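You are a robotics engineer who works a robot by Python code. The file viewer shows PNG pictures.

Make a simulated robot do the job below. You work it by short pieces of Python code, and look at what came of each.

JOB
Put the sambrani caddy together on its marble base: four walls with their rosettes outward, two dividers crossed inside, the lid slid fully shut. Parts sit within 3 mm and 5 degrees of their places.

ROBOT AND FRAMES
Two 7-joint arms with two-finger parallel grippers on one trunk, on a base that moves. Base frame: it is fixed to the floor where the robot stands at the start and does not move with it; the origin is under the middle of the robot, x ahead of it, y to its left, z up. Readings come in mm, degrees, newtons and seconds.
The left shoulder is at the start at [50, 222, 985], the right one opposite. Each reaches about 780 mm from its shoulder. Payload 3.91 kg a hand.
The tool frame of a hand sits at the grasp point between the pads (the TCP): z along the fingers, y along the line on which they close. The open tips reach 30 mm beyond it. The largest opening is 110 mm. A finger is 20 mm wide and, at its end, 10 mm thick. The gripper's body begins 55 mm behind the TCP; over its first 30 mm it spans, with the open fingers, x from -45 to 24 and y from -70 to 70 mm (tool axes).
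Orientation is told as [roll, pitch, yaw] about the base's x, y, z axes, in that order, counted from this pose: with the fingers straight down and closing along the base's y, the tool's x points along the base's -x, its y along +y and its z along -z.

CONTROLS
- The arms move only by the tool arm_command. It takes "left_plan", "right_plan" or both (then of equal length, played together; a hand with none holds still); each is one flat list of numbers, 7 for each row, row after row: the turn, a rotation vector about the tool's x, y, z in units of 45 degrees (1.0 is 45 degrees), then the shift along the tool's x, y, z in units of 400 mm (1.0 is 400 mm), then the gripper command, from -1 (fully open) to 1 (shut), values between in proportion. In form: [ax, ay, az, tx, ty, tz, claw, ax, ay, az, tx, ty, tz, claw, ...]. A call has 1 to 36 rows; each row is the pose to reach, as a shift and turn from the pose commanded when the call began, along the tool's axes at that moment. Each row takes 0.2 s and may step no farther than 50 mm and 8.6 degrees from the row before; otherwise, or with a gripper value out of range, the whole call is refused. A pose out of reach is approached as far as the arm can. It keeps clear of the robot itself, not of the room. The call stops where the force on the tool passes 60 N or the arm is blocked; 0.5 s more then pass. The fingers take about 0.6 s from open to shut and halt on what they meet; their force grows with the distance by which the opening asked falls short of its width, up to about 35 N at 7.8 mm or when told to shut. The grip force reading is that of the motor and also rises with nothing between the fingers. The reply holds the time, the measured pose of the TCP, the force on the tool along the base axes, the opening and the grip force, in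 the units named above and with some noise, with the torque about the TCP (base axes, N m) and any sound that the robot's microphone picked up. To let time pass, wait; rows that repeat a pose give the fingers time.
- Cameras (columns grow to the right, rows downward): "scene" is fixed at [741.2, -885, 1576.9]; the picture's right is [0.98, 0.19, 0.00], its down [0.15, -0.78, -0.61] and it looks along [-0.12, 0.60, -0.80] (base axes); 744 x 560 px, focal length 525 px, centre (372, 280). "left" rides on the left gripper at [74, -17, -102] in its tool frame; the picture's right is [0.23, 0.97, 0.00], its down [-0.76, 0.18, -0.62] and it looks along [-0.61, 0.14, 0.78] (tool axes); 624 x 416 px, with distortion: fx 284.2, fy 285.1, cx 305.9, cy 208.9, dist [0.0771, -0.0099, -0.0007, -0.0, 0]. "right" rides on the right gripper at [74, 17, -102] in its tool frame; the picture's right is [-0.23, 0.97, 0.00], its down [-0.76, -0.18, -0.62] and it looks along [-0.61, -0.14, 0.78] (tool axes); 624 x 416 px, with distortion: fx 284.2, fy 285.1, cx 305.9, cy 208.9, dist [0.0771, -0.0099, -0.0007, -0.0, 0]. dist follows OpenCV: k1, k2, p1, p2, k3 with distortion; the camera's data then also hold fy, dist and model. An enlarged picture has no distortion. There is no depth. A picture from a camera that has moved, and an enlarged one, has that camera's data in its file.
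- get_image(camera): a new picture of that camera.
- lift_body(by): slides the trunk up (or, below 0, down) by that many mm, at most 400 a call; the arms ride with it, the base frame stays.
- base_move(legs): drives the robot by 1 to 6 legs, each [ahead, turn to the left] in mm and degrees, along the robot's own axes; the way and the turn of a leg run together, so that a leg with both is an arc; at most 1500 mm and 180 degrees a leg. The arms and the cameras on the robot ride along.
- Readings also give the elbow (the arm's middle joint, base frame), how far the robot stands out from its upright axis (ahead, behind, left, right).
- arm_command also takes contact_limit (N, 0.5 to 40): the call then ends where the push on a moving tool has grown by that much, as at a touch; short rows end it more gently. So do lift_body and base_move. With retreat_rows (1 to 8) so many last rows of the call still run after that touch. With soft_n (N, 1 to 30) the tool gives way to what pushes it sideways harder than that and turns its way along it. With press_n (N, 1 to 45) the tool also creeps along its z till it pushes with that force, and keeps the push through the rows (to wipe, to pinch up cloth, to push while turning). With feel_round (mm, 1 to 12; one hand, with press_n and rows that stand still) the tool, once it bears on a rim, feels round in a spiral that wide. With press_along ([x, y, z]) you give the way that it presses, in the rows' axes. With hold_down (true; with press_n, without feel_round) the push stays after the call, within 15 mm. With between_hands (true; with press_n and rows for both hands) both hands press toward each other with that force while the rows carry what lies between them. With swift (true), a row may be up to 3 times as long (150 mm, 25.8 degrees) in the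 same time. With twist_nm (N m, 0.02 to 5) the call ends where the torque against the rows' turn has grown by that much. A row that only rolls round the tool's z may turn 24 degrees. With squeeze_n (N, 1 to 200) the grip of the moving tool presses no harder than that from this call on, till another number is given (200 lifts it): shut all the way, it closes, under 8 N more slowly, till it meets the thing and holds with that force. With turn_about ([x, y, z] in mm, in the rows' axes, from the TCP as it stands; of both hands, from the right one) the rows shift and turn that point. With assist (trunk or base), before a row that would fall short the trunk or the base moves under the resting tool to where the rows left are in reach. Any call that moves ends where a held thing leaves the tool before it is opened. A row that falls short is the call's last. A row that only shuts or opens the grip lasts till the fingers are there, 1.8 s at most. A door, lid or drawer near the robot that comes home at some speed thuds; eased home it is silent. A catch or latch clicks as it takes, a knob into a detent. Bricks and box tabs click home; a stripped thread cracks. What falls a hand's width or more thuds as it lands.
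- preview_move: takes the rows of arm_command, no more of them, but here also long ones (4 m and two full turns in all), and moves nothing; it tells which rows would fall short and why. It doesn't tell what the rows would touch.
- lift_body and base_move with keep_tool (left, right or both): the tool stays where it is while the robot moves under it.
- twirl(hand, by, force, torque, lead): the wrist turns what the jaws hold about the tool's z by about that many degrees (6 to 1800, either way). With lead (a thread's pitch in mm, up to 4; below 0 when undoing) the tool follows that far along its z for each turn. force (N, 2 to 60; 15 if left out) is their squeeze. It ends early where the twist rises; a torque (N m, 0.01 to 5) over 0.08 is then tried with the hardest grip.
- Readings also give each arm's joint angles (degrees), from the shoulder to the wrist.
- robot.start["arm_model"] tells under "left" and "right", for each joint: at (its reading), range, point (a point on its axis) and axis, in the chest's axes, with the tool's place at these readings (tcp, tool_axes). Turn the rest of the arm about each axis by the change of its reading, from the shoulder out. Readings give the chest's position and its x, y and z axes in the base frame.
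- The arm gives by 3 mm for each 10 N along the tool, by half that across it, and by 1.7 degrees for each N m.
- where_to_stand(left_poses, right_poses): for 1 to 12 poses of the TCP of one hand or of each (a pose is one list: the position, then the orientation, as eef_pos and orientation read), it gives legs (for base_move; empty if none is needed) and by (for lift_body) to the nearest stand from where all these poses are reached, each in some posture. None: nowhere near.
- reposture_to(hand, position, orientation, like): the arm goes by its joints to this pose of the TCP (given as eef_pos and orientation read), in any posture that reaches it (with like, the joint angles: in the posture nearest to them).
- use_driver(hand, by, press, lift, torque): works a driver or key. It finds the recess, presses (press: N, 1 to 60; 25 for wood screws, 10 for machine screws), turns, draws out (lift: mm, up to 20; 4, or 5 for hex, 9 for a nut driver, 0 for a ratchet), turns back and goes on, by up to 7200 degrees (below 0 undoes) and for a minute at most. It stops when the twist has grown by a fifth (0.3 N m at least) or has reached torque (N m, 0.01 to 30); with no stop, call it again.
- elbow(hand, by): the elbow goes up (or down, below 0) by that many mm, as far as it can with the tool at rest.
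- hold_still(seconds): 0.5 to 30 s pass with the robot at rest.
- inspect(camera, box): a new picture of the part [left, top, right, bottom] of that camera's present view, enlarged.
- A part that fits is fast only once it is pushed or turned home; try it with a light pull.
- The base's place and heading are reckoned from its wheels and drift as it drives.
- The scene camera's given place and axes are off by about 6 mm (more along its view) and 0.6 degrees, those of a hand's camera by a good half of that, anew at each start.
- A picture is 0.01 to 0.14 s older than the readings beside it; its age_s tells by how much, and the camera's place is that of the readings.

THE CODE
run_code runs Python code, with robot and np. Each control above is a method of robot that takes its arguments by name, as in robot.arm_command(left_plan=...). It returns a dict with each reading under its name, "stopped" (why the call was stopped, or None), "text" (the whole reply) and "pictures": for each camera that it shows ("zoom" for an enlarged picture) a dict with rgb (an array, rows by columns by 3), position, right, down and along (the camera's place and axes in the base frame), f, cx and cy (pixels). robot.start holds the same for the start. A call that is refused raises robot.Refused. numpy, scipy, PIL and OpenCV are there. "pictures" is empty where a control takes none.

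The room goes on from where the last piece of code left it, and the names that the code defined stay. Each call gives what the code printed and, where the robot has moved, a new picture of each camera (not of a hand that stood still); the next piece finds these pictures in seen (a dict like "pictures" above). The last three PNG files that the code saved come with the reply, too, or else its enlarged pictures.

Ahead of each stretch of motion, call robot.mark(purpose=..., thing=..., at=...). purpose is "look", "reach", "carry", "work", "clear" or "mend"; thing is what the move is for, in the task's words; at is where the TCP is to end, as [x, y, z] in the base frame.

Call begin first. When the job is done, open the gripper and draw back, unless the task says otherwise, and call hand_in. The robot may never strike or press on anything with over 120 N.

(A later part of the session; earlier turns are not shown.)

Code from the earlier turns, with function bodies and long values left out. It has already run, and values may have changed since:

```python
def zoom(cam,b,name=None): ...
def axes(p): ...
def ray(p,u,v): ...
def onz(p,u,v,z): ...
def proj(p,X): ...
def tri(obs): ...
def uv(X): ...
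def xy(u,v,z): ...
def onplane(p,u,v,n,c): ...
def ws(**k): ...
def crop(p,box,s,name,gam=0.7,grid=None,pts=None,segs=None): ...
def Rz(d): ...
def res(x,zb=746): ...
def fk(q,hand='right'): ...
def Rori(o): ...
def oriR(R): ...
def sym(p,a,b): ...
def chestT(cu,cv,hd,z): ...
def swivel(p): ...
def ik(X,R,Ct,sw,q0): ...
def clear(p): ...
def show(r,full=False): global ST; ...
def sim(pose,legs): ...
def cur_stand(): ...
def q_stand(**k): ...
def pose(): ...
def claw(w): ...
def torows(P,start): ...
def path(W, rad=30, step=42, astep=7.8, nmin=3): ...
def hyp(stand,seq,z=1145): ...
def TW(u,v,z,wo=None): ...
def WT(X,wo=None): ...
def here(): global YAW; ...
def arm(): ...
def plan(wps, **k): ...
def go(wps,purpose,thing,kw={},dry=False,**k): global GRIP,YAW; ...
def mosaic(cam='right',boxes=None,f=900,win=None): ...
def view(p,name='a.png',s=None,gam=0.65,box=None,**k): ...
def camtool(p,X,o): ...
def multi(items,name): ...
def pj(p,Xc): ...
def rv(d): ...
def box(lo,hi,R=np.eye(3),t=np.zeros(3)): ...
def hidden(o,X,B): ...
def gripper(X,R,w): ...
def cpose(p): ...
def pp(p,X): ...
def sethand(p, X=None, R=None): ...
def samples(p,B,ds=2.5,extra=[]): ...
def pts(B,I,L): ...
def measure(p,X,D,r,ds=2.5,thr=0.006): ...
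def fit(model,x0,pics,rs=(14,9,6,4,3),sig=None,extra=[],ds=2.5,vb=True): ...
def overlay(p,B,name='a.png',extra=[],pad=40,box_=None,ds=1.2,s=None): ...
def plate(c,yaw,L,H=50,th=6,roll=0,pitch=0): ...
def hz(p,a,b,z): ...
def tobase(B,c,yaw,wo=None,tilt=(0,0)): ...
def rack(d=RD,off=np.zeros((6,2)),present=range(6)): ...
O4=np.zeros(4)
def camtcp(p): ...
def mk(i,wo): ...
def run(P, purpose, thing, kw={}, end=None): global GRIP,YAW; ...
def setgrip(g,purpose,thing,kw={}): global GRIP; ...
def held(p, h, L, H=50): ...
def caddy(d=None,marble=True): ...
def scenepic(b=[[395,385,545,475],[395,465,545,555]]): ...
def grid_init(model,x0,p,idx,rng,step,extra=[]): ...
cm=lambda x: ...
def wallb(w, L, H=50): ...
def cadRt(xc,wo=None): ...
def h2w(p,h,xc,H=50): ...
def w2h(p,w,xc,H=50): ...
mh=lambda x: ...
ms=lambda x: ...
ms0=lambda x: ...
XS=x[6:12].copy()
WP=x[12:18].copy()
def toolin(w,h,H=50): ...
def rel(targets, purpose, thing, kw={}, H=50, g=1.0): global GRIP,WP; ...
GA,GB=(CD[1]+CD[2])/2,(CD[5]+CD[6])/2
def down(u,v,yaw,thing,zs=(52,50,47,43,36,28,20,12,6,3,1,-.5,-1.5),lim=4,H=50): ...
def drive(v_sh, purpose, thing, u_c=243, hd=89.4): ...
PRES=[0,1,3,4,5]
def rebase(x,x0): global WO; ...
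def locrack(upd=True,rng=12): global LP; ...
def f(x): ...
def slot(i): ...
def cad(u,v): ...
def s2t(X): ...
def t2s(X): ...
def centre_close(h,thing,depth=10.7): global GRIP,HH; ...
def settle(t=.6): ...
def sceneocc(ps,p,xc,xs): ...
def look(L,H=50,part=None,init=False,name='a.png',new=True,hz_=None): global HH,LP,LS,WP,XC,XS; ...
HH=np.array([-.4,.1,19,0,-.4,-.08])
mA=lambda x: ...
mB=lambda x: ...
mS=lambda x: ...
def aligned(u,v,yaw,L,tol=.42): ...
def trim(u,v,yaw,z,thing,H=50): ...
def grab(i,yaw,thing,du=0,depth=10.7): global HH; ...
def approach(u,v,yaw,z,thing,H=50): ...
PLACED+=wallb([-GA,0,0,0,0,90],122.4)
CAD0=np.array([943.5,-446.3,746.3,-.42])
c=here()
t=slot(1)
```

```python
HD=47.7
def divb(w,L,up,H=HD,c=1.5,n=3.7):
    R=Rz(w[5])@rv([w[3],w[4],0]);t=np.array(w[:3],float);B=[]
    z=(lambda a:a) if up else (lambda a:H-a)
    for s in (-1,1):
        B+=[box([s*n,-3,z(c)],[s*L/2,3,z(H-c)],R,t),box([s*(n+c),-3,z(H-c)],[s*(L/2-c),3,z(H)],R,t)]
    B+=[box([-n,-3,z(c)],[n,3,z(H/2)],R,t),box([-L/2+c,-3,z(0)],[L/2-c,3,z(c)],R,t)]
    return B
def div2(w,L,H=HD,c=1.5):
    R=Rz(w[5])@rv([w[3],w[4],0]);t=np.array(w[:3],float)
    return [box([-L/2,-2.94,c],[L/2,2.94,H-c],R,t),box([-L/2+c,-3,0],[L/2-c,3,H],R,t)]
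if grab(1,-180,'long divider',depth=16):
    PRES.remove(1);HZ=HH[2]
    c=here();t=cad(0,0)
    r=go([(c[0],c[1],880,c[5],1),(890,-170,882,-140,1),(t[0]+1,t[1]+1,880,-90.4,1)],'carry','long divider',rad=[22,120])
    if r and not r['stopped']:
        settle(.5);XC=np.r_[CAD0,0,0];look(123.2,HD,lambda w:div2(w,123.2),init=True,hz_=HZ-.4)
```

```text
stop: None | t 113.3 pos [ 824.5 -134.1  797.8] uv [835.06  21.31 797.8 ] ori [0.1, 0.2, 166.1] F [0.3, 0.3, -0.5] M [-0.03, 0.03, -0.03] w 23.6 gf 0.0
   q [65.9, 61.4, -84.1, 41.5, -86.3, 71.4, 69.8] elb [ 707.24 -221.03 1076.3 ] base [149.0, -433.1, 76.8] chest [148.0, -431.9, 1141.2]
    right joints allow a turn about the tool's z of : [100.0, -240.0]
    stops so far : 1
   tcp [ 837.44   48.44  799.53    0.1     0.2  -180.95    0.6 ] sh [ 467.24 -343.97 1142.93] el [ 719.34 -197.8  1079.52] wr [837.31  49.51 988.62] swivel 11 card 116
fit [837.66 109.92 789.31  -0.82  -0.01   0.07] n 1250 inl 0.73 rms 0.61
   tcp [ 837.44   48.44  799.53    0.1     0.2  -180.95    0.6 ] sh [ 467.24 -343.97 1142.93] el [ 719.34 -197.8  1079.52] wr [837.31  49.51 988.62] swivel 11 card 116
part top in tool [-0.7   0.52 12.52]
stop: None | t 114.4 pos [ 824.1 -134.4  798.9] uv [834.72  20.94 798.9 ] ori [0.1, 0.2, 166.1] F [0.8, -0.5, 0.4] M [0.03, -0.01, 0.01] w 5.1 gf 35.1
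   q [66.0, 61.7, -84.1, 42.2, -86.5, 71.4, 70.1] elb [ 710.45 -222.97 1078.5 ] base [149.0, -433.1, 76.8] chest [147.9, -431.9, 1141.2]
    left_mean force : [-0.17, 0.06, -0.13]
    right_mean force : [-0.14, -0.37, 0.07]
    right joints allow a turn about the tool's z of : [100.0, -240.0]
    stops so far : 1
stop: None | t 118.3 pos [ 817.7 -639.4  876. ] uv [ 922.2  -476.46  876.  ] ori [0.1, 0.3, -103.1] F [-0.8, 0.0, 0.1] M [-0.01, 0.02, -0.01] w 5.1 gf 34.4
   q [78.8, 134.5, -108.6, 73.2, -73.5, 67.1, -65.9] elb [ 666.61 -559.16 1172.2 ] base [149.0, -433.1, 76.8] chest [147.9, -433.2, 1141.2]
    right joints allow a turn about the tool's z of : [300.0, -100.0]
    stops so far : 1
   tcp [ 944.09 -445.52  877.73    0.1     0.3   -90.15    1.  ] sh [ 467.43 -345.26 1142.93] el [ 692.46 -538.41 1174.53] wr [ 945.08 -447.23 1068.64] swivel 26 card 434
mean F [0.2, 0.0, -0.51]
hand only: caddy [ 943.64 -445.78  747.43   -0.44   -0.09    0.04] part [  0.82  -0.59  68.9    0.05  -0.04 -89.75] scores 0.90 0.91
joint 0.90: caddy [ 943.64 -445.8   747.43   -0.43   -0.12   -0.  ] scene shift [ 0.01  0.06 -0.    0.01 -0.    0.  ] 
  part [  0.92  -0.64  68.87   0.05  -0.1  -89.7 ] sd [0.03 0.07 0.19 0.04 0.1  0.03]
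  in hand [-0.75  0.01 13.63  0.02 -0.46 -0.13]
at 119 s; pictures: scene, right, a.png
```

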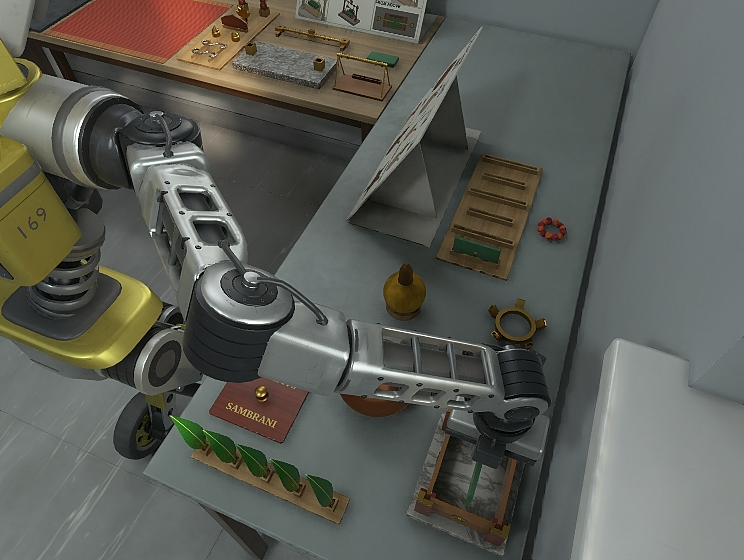

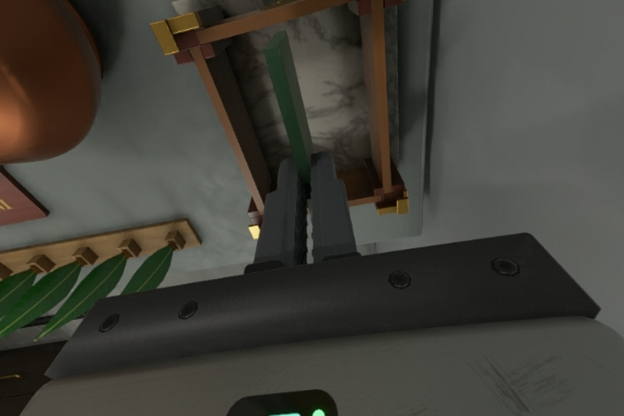

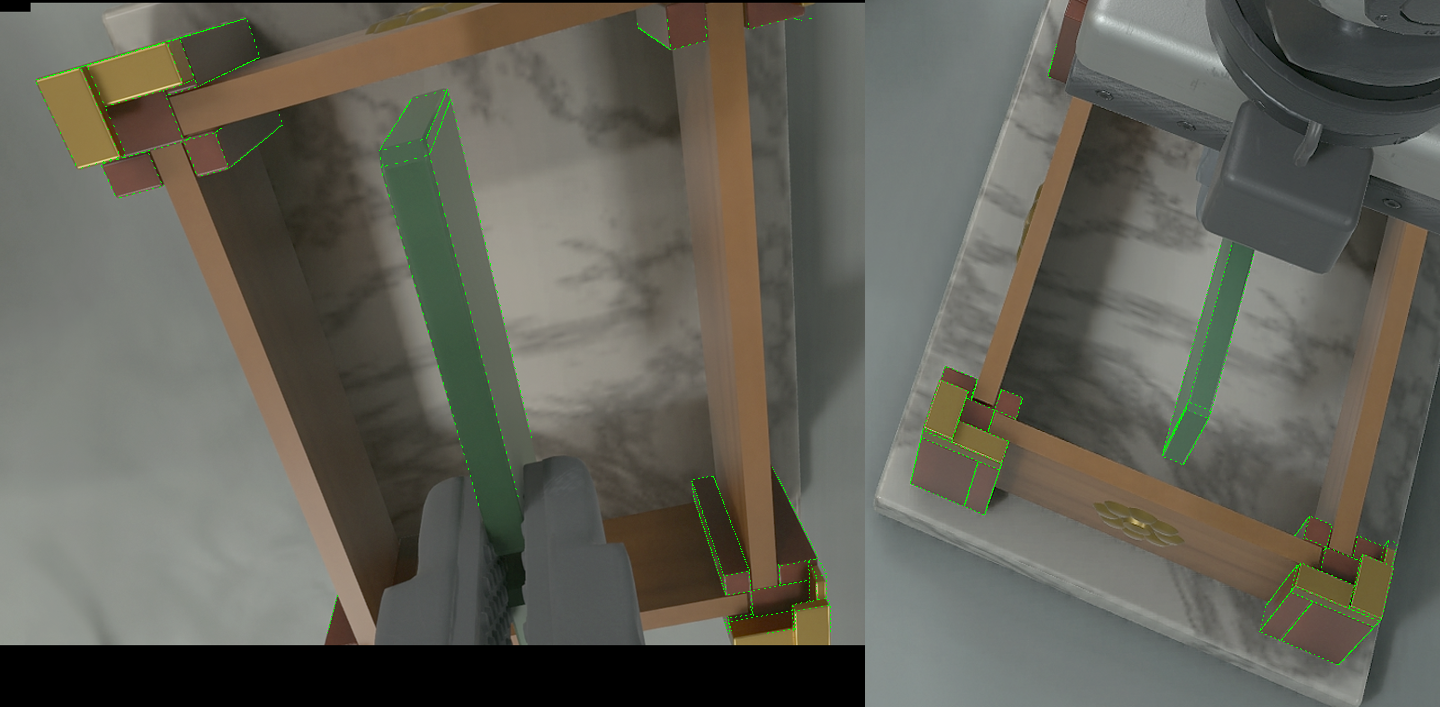

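```python
r=down(0,0.1,-90,'long divider',zs=(66,61,56,52,49,45,38,28,18,10,6,5),lim=5,H=HD)
look(123.2,HD,lambda w:div2(w,123.2),hz_=13.6)
```

```text
stop: None | t 122.2 pos [ 819.4 -639.1  814.3] uv [ 923.81 -475.85  814.3 ] ori [0.1, 0.2, -103.7] F [-0.1, 0.0, -0.2] M [-0.01, 0.01, -0.01] w 5.1 gf 35.3
   q [88.0, 131.1, -120.3, 68.3, -75.5, 61.1, -66.4] elb [ 676.25 -550.41 1138.8 ] base [149.0, -433.1, 76.8] chest [147.4, -433.3, 1142.6]
    right joints allow a turn about the tool's z of : [290.0, -100.0]
    stops so far : 1
   tcp [ 945.68 -444.84  816.03    0.1     0.2   -90.75    1.  ] sh [ 466.97 -345.46 1144.33] el [ 702.08 -528.91 1140.59] wr [ 944.27 -447.15 1006.41] swivel 28 card 435
part bottom about 7.268102287349052
hand only: caddy [ 945.09 -445.05  747.8    -0.48    0.05    0.11] part [  0.57  -0.5    6.93   0.08   0.07 -90.19] scores 0.83 0.95
joint 0.90: caddy [ 945.09 -445.03  747.77   -0.48    0.07    0.12] scene shift [-0.    0.05 -0.    0.02 -0.    0.  ] 
  part [  0.61  -0.45   6.8    0.13   0.18 -90.14] sd [0.04 0.26 0.22 0.06 0.3  0.04]
  in hand [-0.91  0.04 13.76 -0.04  0.03 -0.17]
at 122 s; pictures: scene, right, a.png
```

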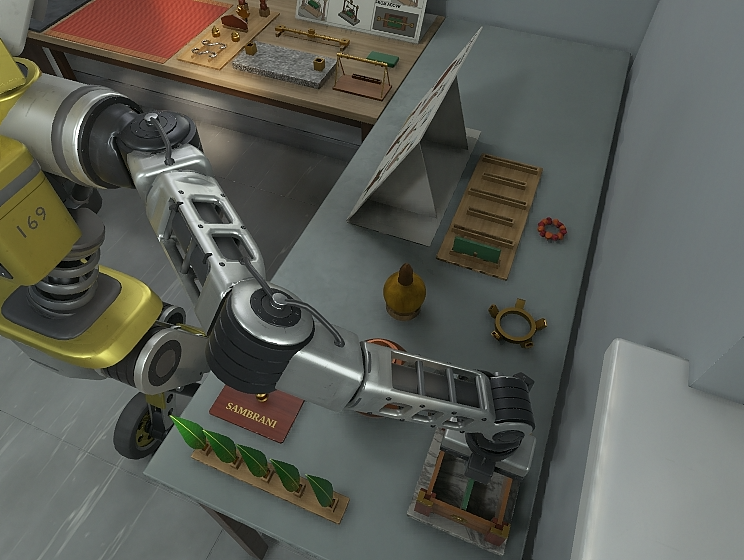

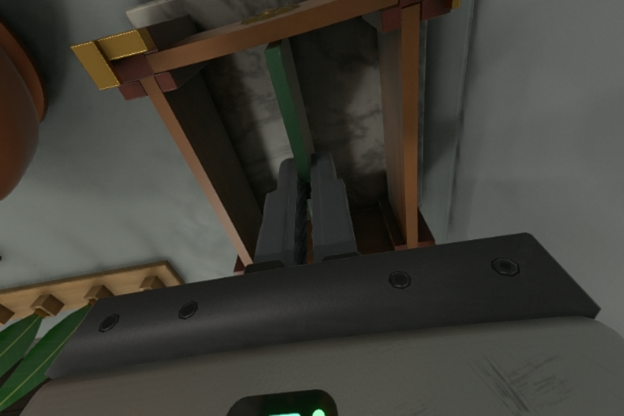

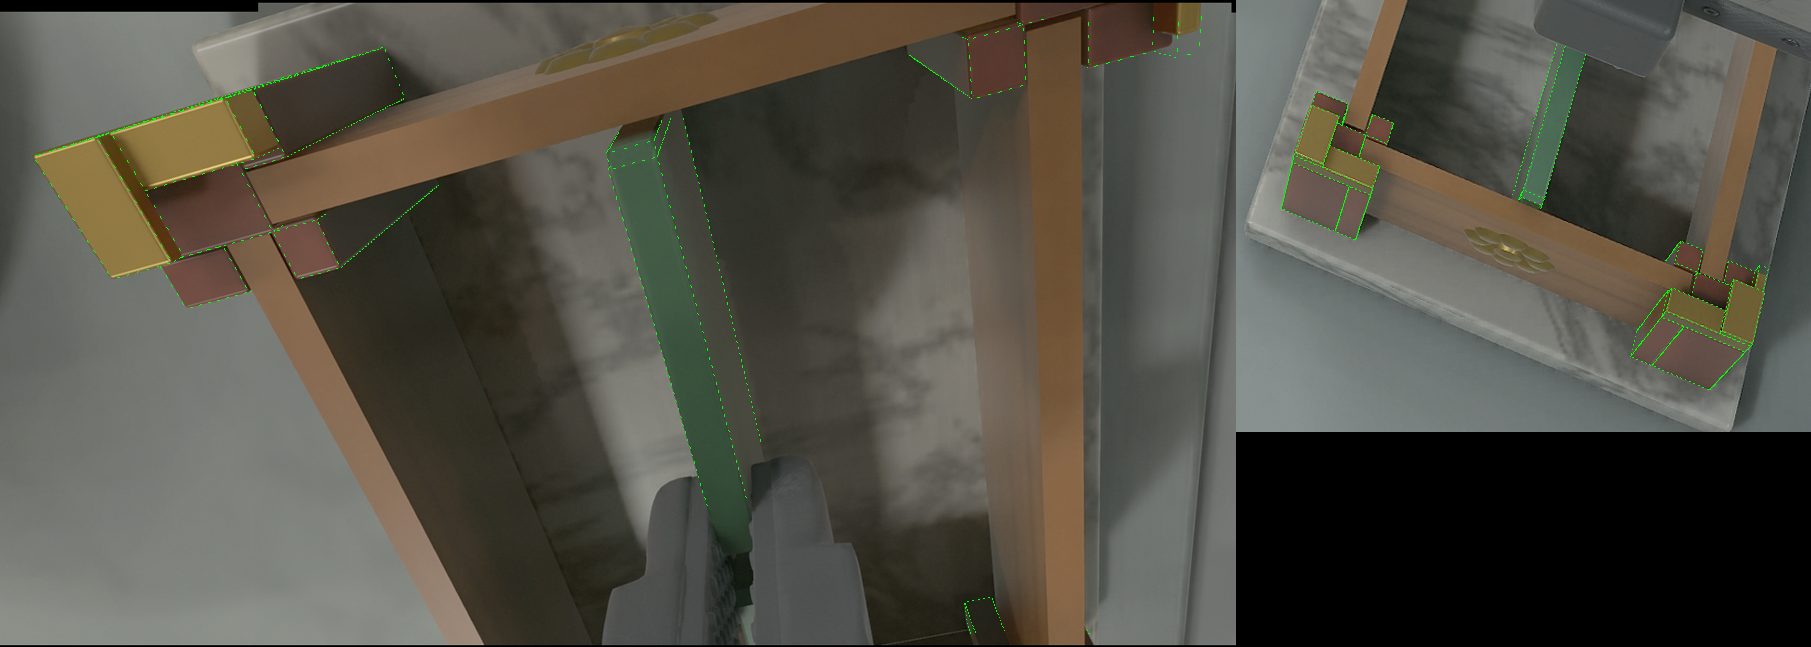

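```python
WP[3:5]=0
r=down(0,0,-90,'long divider',zs=(5,3,1.5,.3,-.7,-1.7),lim=4,H=HD)
look(123.2,HD,lambda w:div2(w,123.2),hz_=13.6)
```

```text
stop: stopped in row 6 (right hand): the force on the tool changed by as much as was asked; the commanded pose now lies on the row's line, as far along as the tool got | t 124.1 pos [ 818.1 -638.7  806.4] uv [ 922.46 -475.7   806.4 ] ori [0.1, 0.2, -103.7] F [-0.7, 0.1, -0.9] M [0.02, 0.0, 0.0] w 5.1 gf 35.2
   q [89.0, 130.8, -121.7, 67.9, -75.5, 60.2, -66.4] elb [ 679.85 -547.9  1136.4 ] base [149.0, -433.1, 76.8] chest [147.4, -433.2, 1142.5]
    right joints allow a turn about the tool's z of : [290.0, -100.0]
    stops so far : 1
    stopped in row 6 (right hand) : the force on the tool changed by as much as was asked; the commanded pose now lies on the row's line, as far along as the tool got
   tcp [ 944.33 -444.75  808.13    0.1     0.2   -90.75    1.  ] sh [ 466.94 -345.37 1144.23] el [ 702.85 -527.69 1136.86] wr [ 943.32 -446.64  999.21] swivel 28 card 434
part bottom about -1.1012695909691956
hand only: caddy [ 945.15 -445.27  747.16   -0.4     0.04    0.06] part [ -0.73  -0.18  -0.33   0.1    0.36 -90.19] scores 0.85 0.96
joint 0.91: caddy [ 945.16 -445.26  747.13   -0.41    0.07    0.05] scene shift [-0.01  0.05  0.    0.03 -0.    0.  ] 
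  part [ -0.74  -0.29  -0.27   0.11   0.09 -90.18] sd [0.04 0.4  0.23 0.06 0.41 0.05]
  in hand [-1.    0.04 13.57 -0.02 -0.1  -0.15]
at 124 s; pictures: scene, right, a.png
```

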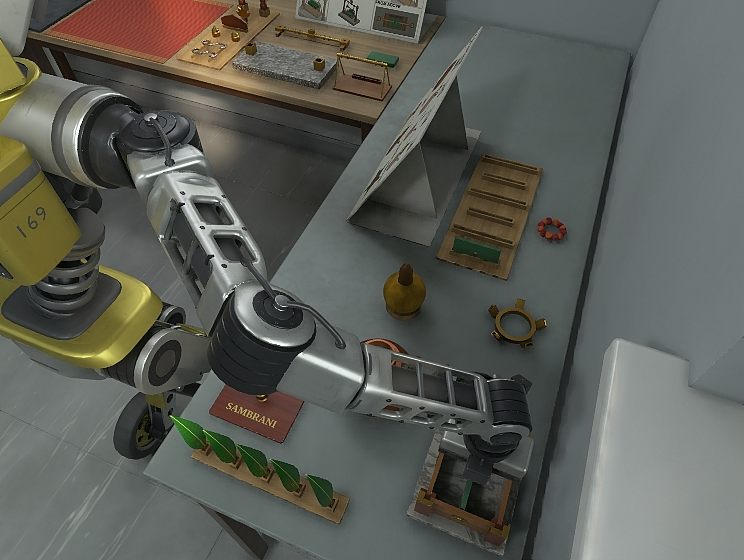

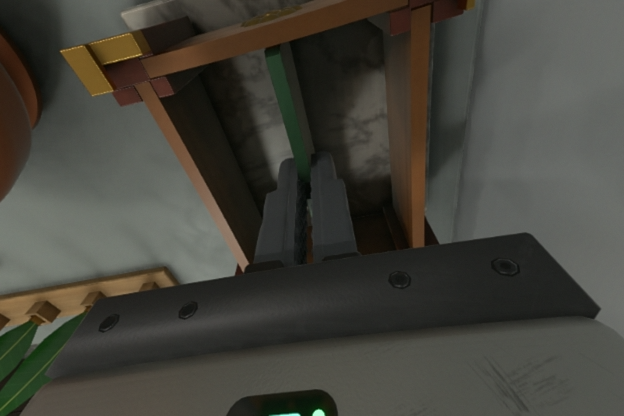

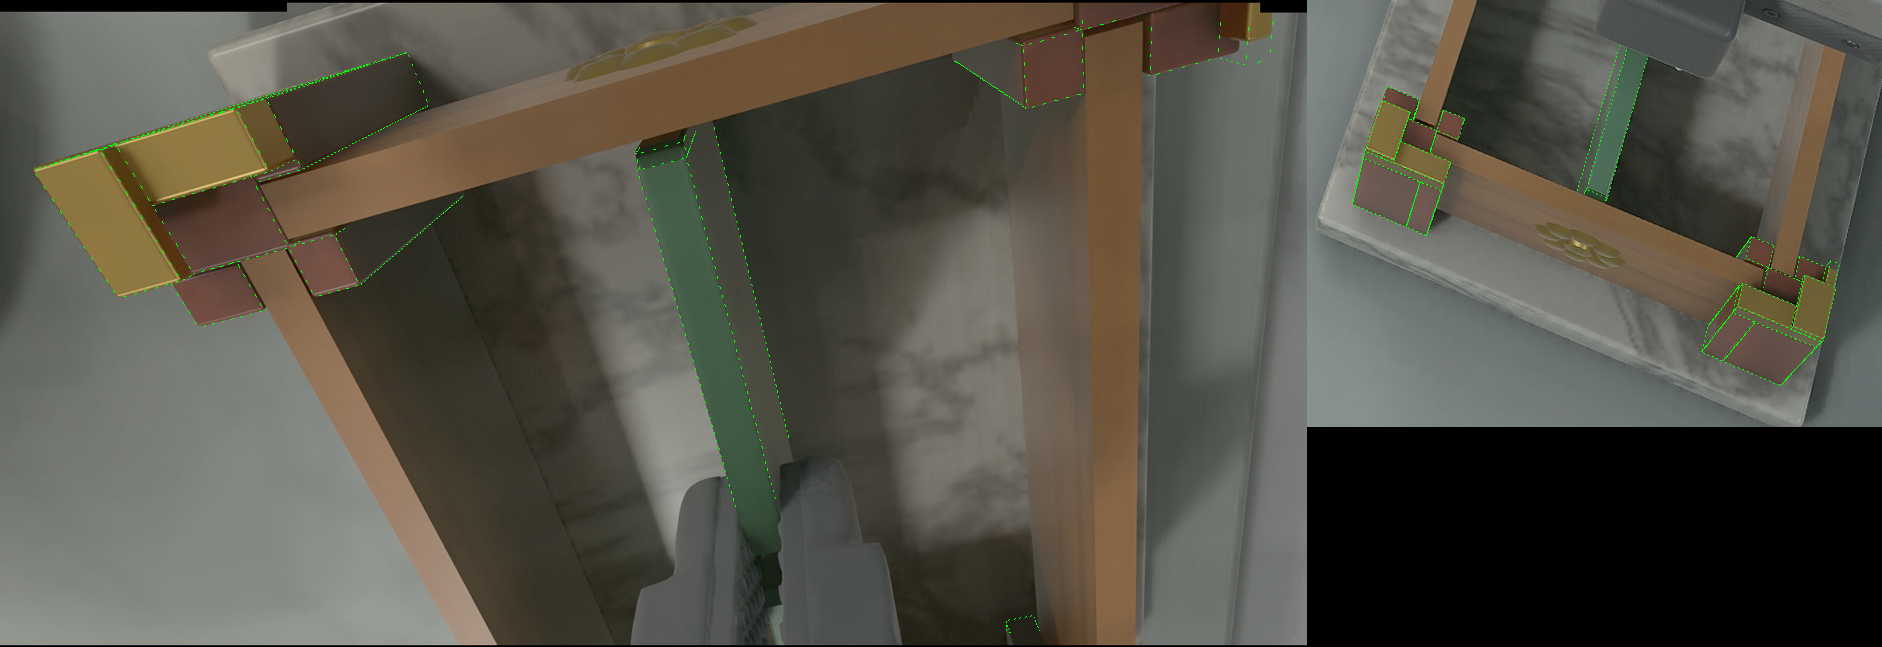

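```python
r=setgrip(claw(26),'clear','long divider')
c=here();t=slot(0)
r=go([(c[0],c[1],876,c[5],claw(26)),(885,-220,884,-140,claw(36)),(t[0]-22,t[1],852,-180.8,claw(36))],'reach','short divider',rad=[20,120])
ps=scenepic();settle(.5)
x=locrack()
ps['occ']=tobase([(R,c,h+.3) for R,c,h in PLACED],XS[:3]-[0,0,.6],XS[3],O4,XS[4:6])
m=lambda x:tobase(caddy()+divb([x[0],x[1],0,x[2],0,x[3]],x[4],True,x[5],1.5,x[6]),XS[:3]+[x[7],x[8],0],XS[3],O4,XS[4:6])
xd=fit(m,[-.7,-.3,0,-90.2,123.2,HD,3.7,0,0],[ps],rs=(5,3,2.5),ds=1.5,sig=[3,3,.02,3,1,.05,1,1,1]);print(fit.sd)
overlay(ps,m(xd),'b.png')
```

```text
stop: None | t 124.6 pos [ 818.1 -638.7  806.3] uv [ 922.46 -475.7   806.3 ] ori [0.1, 0.2, -103.7] F [0.1, -0.5, 0.3] M [0.01, 0.03, -0.04] w 26.2 gf 0.0
   q [89.0, 130.9, -121.7, 67.9, -75.5, 60.2, -66.4] elb [ 679.85 -547.9  1136.4 ] base [149.0, -433.1, 76.8] chest [147.4, -433.2, 1142.6]
    left_mean force : [0.16, -0.12, -0.02]
    right_mean force : [0.06, -0.18, 0.3]
    right joints allow a turn about the tool's z of : [290.0, -100.0]
    stops so far : 1
stop: None | t 128.3 pos [ 783.7 -190.7  852.4] uv [805.48 -41.88 852.4 ] ori [0.1, -0.1, 166.7] F [-0.3, -0.8, -0.1] M [0.0, -0.01, 0.0] w 36.2 gf 0.0
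   q [65.1, 81.8, -80.6, 75.5, -89.3, 74.5, 83.5] elb [ 744.67 -313.59 1119.  ] base [149.0, -433.1, 76.8] chest [147.4, -433.3, 1142.4]
    right joints allow a turn about the tool's z of : [80.0, -250.0]
    stops so far : 1
   tcp [ 810.37  -15.86  854.13    0.1    -0.1  -180.35    0.35] sh [ 466.98 -345.49 1144.14] el [ 758.84 -288.67 1121.02] wr [ 811.63  -15.6  1043.6 ] swivel 10 card 127
mean F [-0.18, 0.28, -0.65]
fit [836.49 109.74 790.    -0.83  -0.03   0.  ] n 1332 inl 0.84 rms 0.46
WO [-13.02 -27.17  -2.28   0.37]
   tcp [ 810.99  -15.94  852.03    0.1    -0.2  -180.22    0.35] sh [ 467.88 -345.79 1141.93] el [ 759.81 -289.26 1119.02] wr [ 812.43  -16.17 1041.59] swivel 10 card 127
fit [ -0.77  -0.43  -0.01 -90.27 122.23  47.7    3.42   0.05   0.01] n 2084 inl 0.72 rms 0.49
[0.02 0.07 0.02 0.02 0.21 0.05 0.09 0.02 0.02]
at 129 s; pictures: scene, right, a.png, b.png
```

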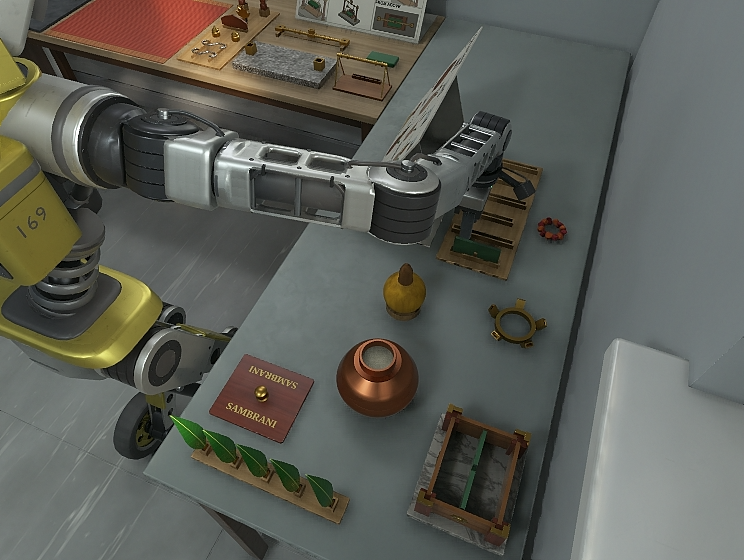

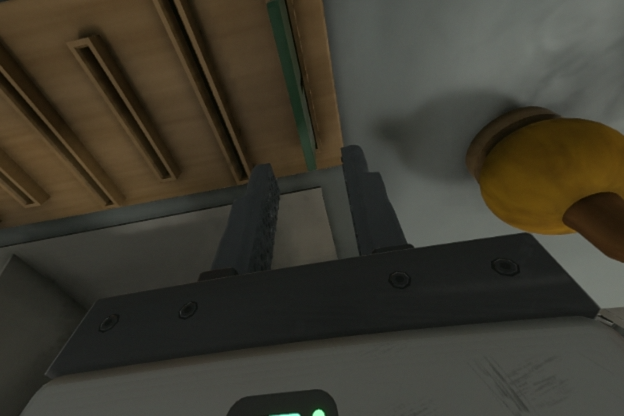

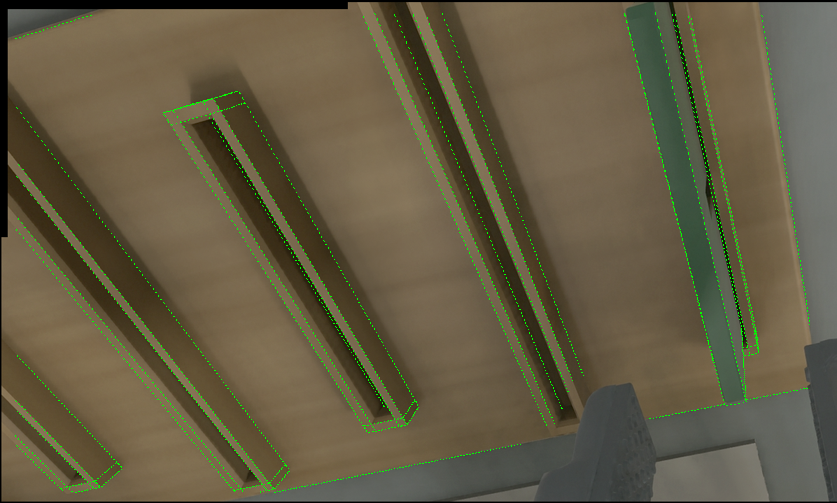

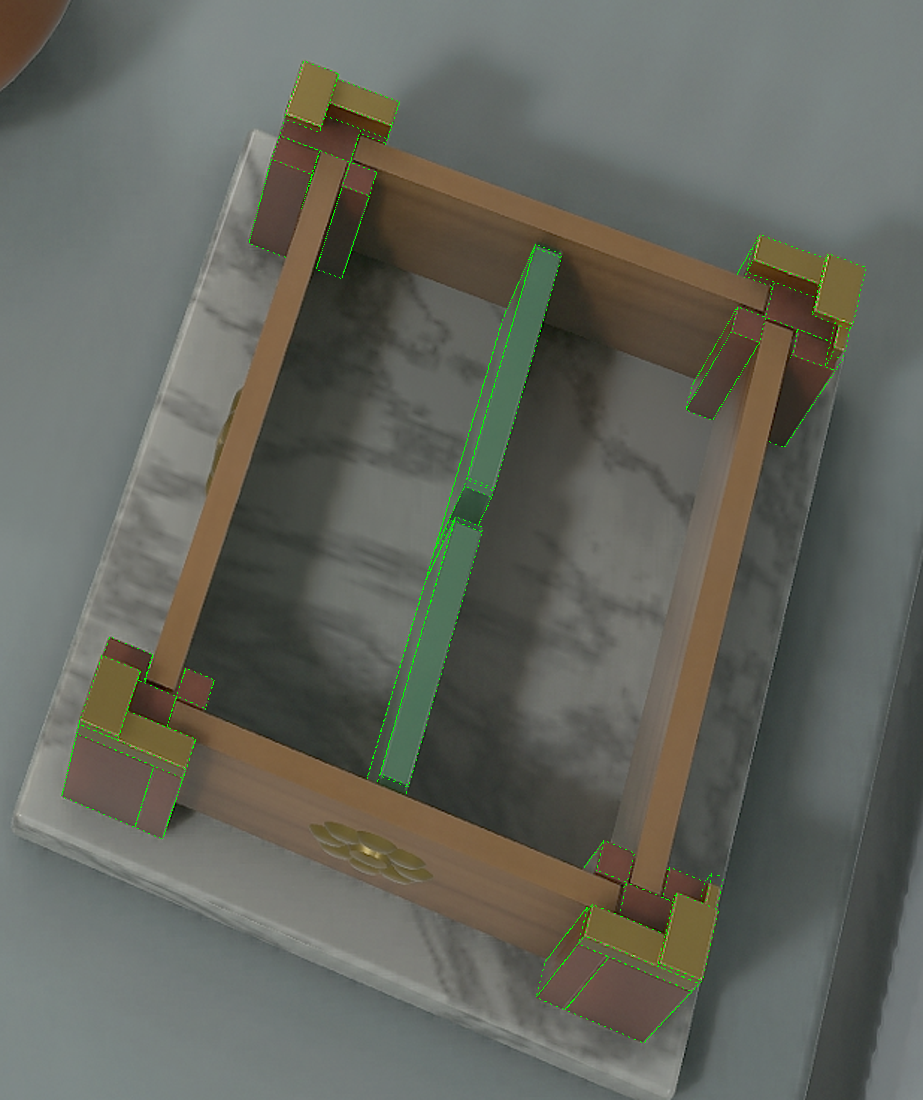

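```python
LD=divb([xd[0],xd[1],0,0,0,xd[3]],122.8,True,HD,1.5,3.5);PLACED+=LD
if grab(0,-180,'short divider',du=-20,depth=17):
    PRES.remove(0);HZ=HH[2]
    c=here();t=cad(-HH[0],0)
    r=go([(c[0],c[1],872,c[5],1),(880,-190,880,-180.6,1),(t[0]+1,t[1]+.5,876,-180.6,1)],'carry','short divider',rad=[22,120])
    if r and not r['stopped']:
        settle(.5);XC=np.r_[CAD0,0,0];look(93.2,HD,lambda w:divb(w,93.2,False,n=3.5),init=True,hz_=HZ-.4)
```

```text
stop: None | t 130.1 pos [ 789.7 -190.7  797.4] uv [811.38 -40.76 797.4 ] ori [0.1, -0.1, 165.8] F [0.3, -0.5, 0.2] M [-0.01, 0.0, 0.0] w 21.2 gf 0.1
   q [59.4, 77.6, -82.6, 69.2, -88.0, 66.6, 81.9] elb [ 739.98 -295.75 1102.6 ] base [149.0, -433.1, 76.8] chest [147.4, -433.3, 1142.4]
    right joints allow a turn about the tool's z of : [90.0, -250.0]
    stops so far : 1
   tcp [ 816.98  -14.76  797.03    0.1    -0.1  -181.22    0.6 ] sh [ 467.9  -345.89 1142.03] el [ 754.42 -273.49 1101.87] wr [817.33 -15.54 988.53] swivel 16 card 124
fit [837.88 109.75 785.95  -0.73  -0.02  -0.07] n 895 inl 0.79 rms 0.53
   tcp [ 816.98  -14.76  797.03    0.1    -0.1  -181.22    0.6 ] sh [ 467.9  -345.89 1142.03] el [ 754.42 -273.49 1101.87] wr [817.33 -15.54 988.53] swivel 16 card 124
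part top in tool [19.29 -0.94 13.41]
stop: None | t 130.7 pos [ 789.8 -190.4  797.5] uv [811.42 -40.45 797.5 ] ori [0.0, 0.0, 165.9] F [0.0, 0.9, -0.2] M [0.02, -0.05, 0.03] w 4.7 gf 34.8
   q [59.4, 77.6, -82.6, 69.3, -88.0, 66.6, 81.8] elb [ 739.98 -295.75 1102.6 ] base [149.0, -433.1, 76.8] chest [147.4, -433.2, 1142.3]
    left_mean force : [-0.12, -0.05, -0.05]
    right_mean force : [0.2, 0.34, 0.06]
    right joints allow a turn about the tool's z of : [90.0, -250.0]
    stops so far : 1
stop: None | t 134.1 pos [ 798.4 -634.9  876.5] uv [ 902.4  -475.62  876.5 ] ori [-0.3, 0.2, 166.3] F [0.8, 0.4, -0.5] M [-0.01, 0.04, 0.0] w 4.7 gf 35.1
   q [74.1, 137.2, -109.5, 80.4, -71.5, 62.6, 27.1] elb [ 657.5  -566.98 1191.2 ] base [149.0, -433.1, 76.8] chest [147.4, -433.2, 1142.4]
    right joints allow a turn about the tool's z of : [210.0, -200.0]
    stops so far : 1
   tcp [ 925.26 -445.65  876.13   -0.3     0.2  -180.72    1.  ] sh [ 467.88 -345.79 1142.03] el [ 683.48 -545.73 1191.89] wr [ 923.87 -446.89 1066.24] swivel 31 card 434
mean F [0.32, -0.16, 0.06]
hand only: caddy [ 945.45 -445.64  746.16   -0.36    0.      0.16] part [ -0.28  -0.16  69.32  -0.19   0.55 179.69] scores 0.91 0.95
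joint 0.92: caddy [ 945.42 -445.62  746.14   -0.34    0.01    0.2 ] scene shift [-0.02  0.05 -0.    0.02 -0.    0.  ] 
  part [ -0.25  -0.22  68.94   0.07   0.78 179.65] sd [0.05 0.04 0.17 0.05 0.09 0.04]
  in hand [19.4  -0.18 13.41 -0.26  0.41  0.  ]
at 135 s; pictures: scene, right, a.png
```

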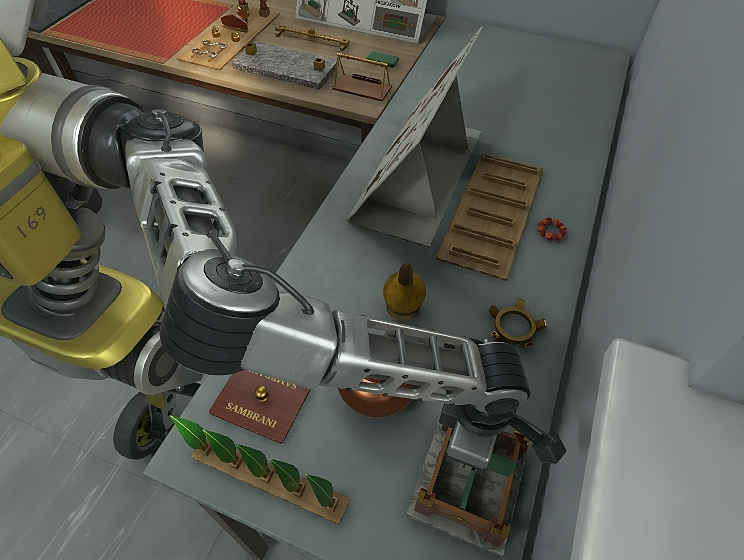

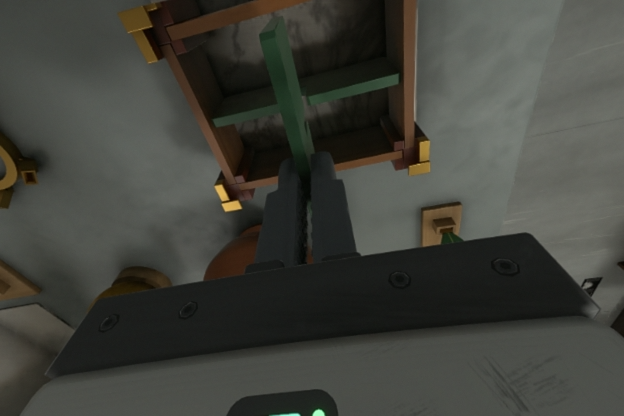

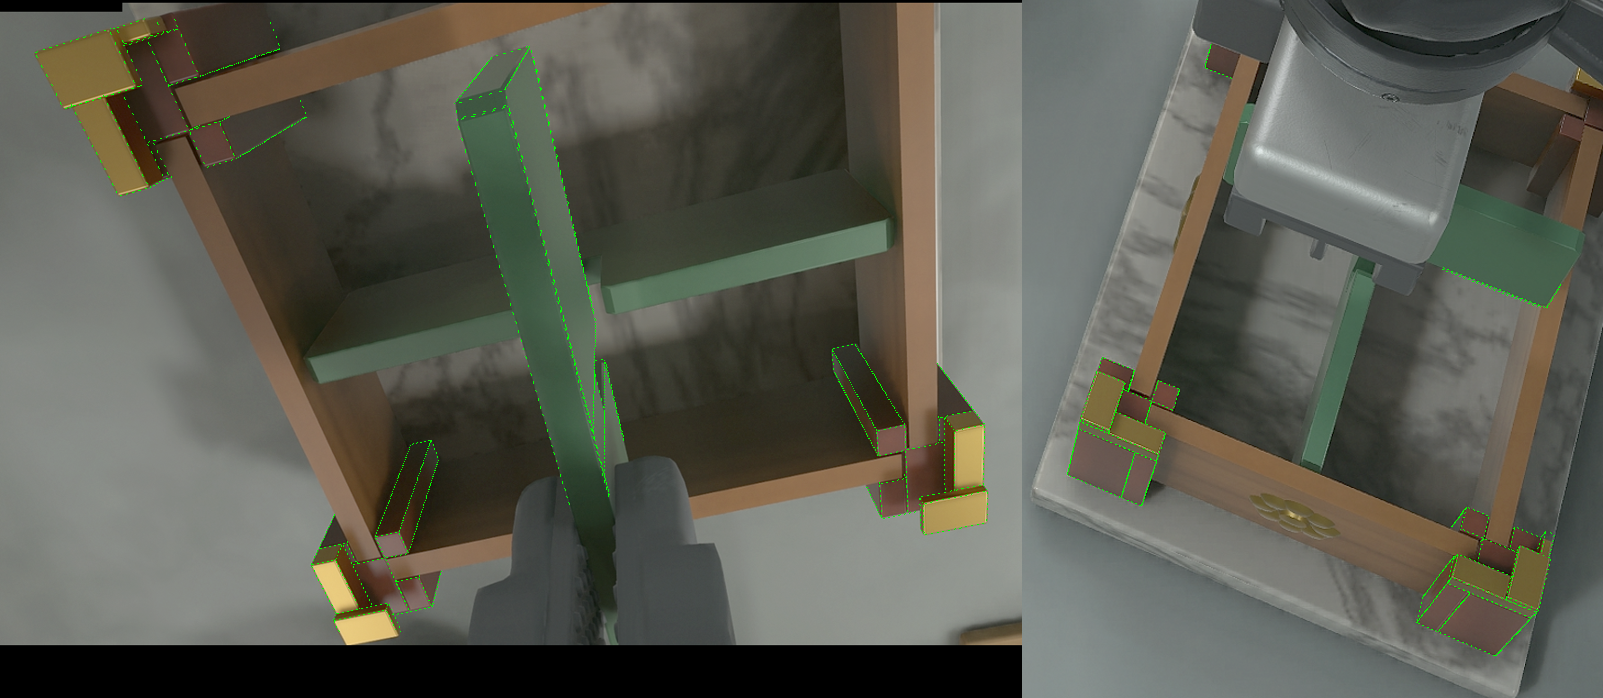

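```python
SU,SV=-.6,-.4
WP[4]=.55
approach(SU,SV,179.8,52.5,'short divider',H=HD)
look(93.0,HD,lambda w:divb(w,93.0,False,n=3.5),hz_=13.3)
# check the long divider and side walls in this view too
p=LP;p['occ']=gripper(p['Xt'],p['Rt'],p['w'])+tobase(caddy()+PLACED[0:1]+PLACED[2:3]+wallb(WP,94,HD),XC[:3],XC[3],None,XC[4:6])
m=lambda x:tobase(divb([x[0],x[1],0,0,0,x[2]],x[3],True,x[4],1.5,3.5)+wallb([x[5],0,0,0,0,90],122.4,49.7)+wallb([x[6],0,0,0,0,90],122.4,49.7),XC[:3],XC[3],None,XC[4:6])
xd2=fit(m,[-.77,-.43,-90.27,122.5,HD,GA,-GA],[p],rs=(6,4,3),ds=1.5,sig=[2,2,2,1,.05,1,1]);overlay(p,m(xd2),'b.png')
```

```text
stop: None | t 136.0 pos [ 798.9 -634.5  859.4] uv [ 902.81 -475.14  859.4 ] ori [0.0, -0.3, 166.4] F [-0.1, 0.7, 0.6] M [0.01, 0.01, 0.02] w 4.7 gf 34.8
   q [75.7, 135.6, -112.4, 78.9, -71.6, 61.2, 26.9] elb [ 662.17 -563.15 1183.7 ] base [149.0, -433.1, 76.8] chest [147.5, -433.2, 1142.4]
    right joints allow a turn about the tool's z of : [210.0, -200.0]
    stops so far : 1
   tcp [ 925.66 -445.15  859.03    0.     -0.3  -180.62    1.  ] sh [ 467.98 -345.77 1142.01] el [ 688.98 -541.59 1183.89] wr [ 925.89 -445.61 1049.71] swivel 32 card 434
mean F [0.0, -0.24, -0.19]
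hand only: caddy [ 945.75 -445.77  745.67   -0.41   -0.04    0.13] part [ -0.6    0.33  52.46   0.07   0.16 179.7 ] scores 0.93 0.95
joint 0.93: caddy [ 945.73 -445.75  745.64   -0.38   -0.07    0.19] scene shift [-0.06  0.05  0.    0.06 -0.   -0.  ] 
  part [ -0.58   0.21  52.12   0.28   0.51 179.7 ] sd [0.05 0.04 0.17 0.05 0.08 0.04]
  in hand [19.37 -0.2  13.68 -0.29  0.59 -0.03]
fit [ -0.66  -0.35 -90.32 123.28  47.81  50.56 -50.89] n 864 inl 0.64 rms 0.68
at 137 s; pictures: scene, right, a.png, b.png
```

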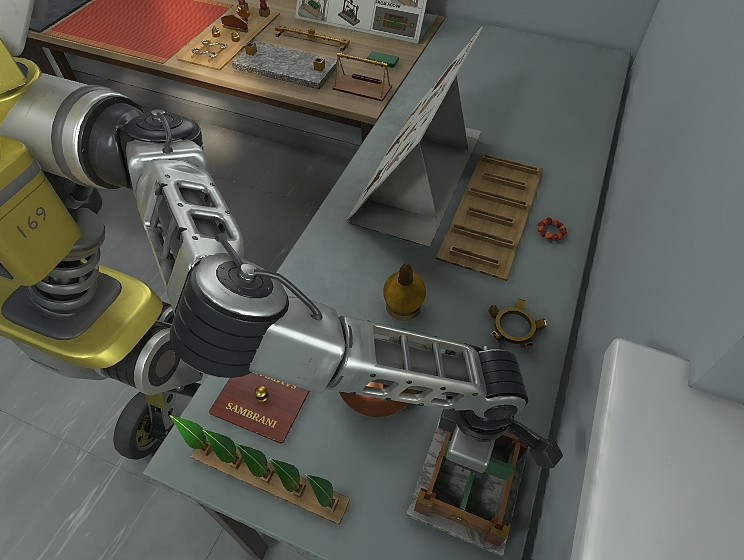

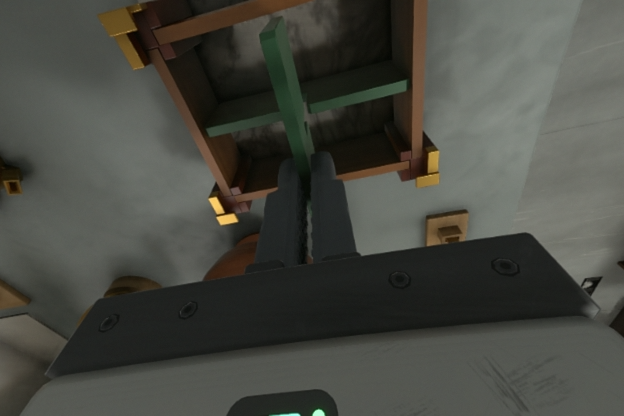

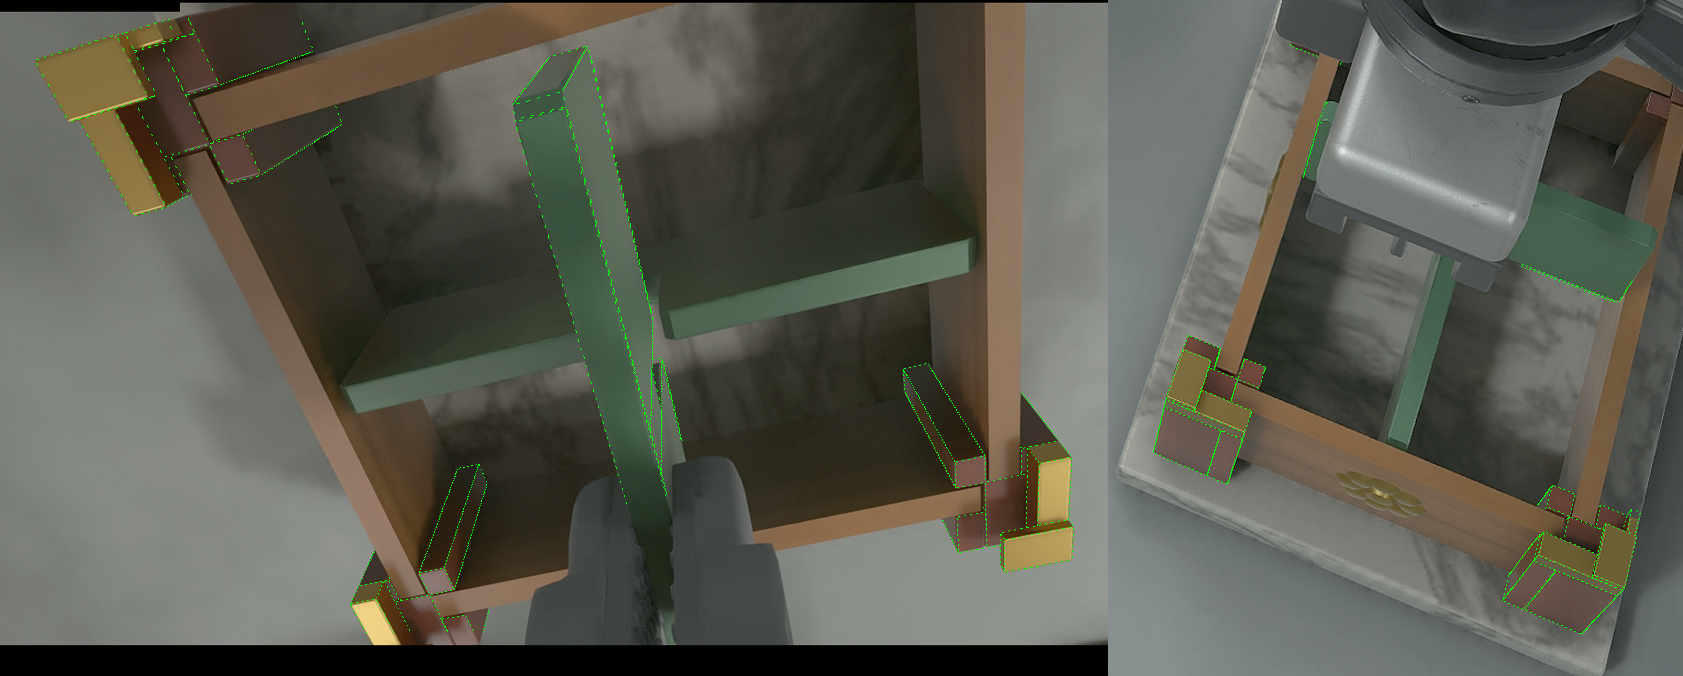

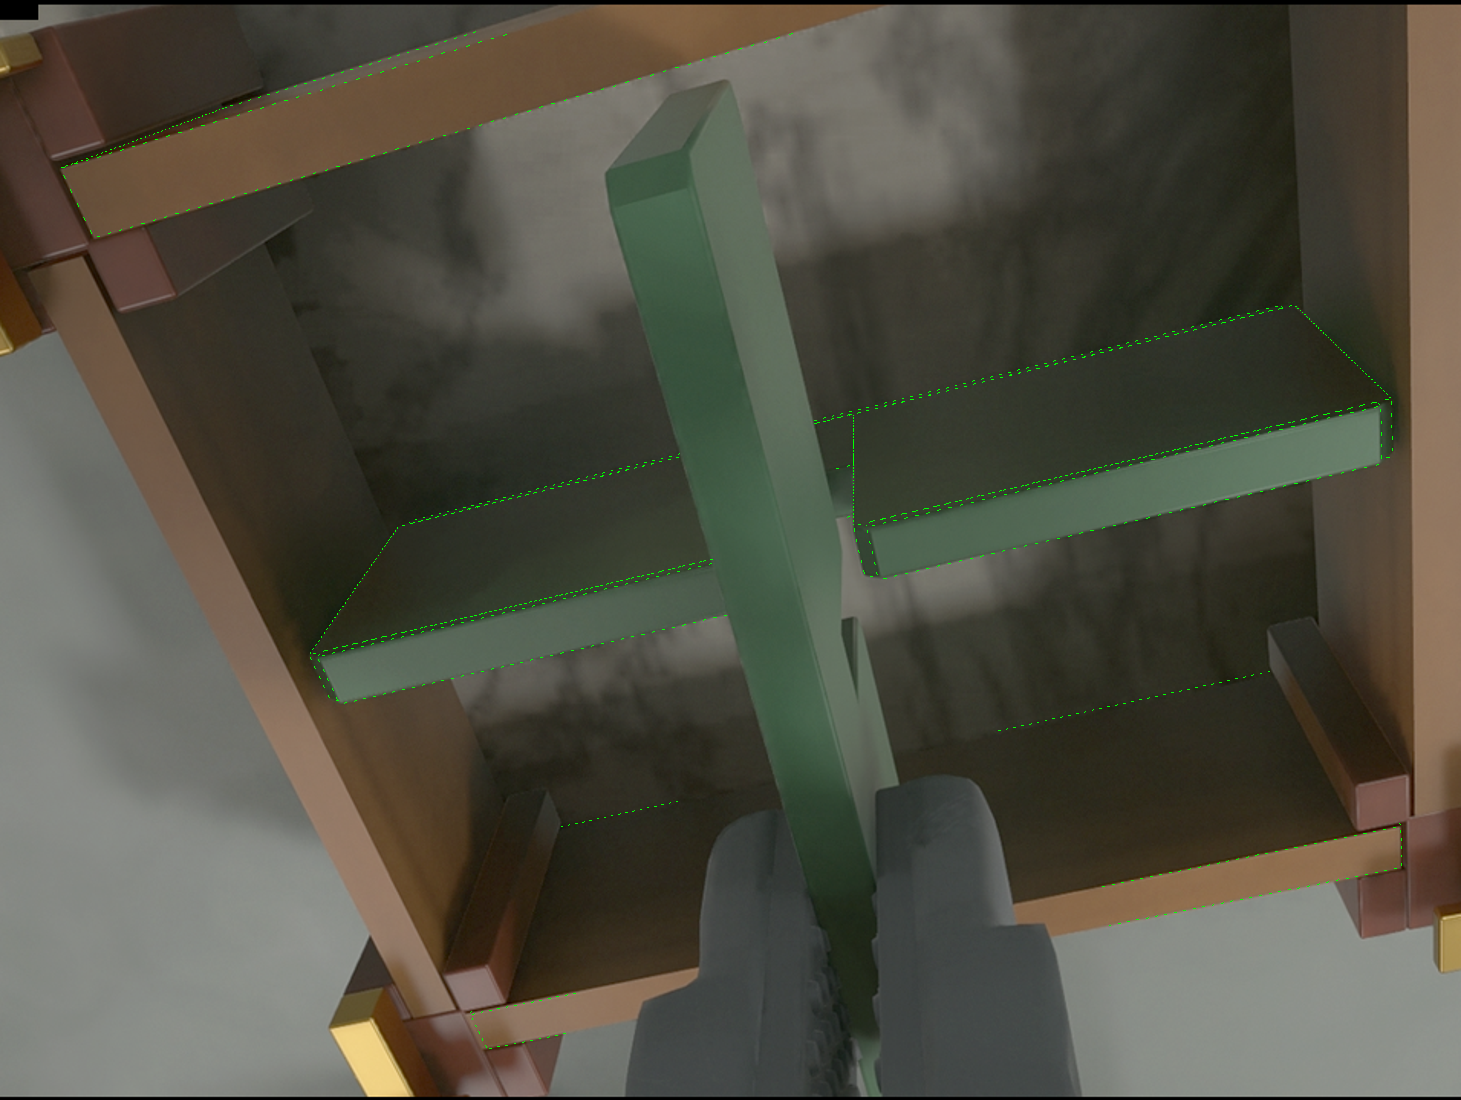

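```python
SU,SV=-.6,-.35
WP[3:5]=[.15,.3]
r=down(SU,SV,179.75,'short divider',zs=(51,49,46,41,35,30,27.5,26.5),lim=4,H=HD);settle(.5)
look(93.0,HD,lambda w:divb(w,93.0,False,n=3.5),hz_=13.4)
```

```text
stop: None | t 138.5 pos [ 798.8 -635.2  833.6] uv [ 902.85 -475.85  833.6 ] ori [-0.6, -0.4, 166.3] F [0.5, 0.0, -0.3] M [-0.01, 0.03, 0.01] w 4.7 gf 34.9
   q [78.9, 133.9, -117.2, 76.6, -71.4, 58.5, 25.8] elb [ 667.34 -556.57 1170.6 ] base [149.0, -433.1, 76.8] chest [147.5, -433.2, 1142.4]
    right joints allow a turn about the tool's z of : [210.0, -200.0]
    stops so far : 1
   tcp [ 925.72 -445.85  833.23   -0.6    -0.4  -180.72    1.  ] sh [ 467.98 -345.77 1142.01] el [ 694.33 -537.9  1170.24] wr [ 926.59 -448.05 1024.21] swivel 33 card 434
part bottom about 26.12046469740153
mean F [0.16, 0.1, -0.08]
hand only: caddy [ 945.73 -445.32  745.07   -0.4    -0.01    0.14] part [ -0.79  -0.15  26.91  -0.41  -0.01 179.71] scores 0.91 0.96
joint 0.91: caddy [ 945.72 -445.3   745.03   -0.38   -0.02    0.19] scene shift [-0.05  0.05  0.    0.06 -0.    0.  ] 
  part [ -0.73  -0.25  26.5   -0.17   0.37 179.72] sd [0.05 0.03 0.18 0.05 0.08 0.04]
  in hand [19.34 -0.22 13.84 -0.29  0.63 -0.04]
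at 139 s; pictures: scene, right, a.png
```

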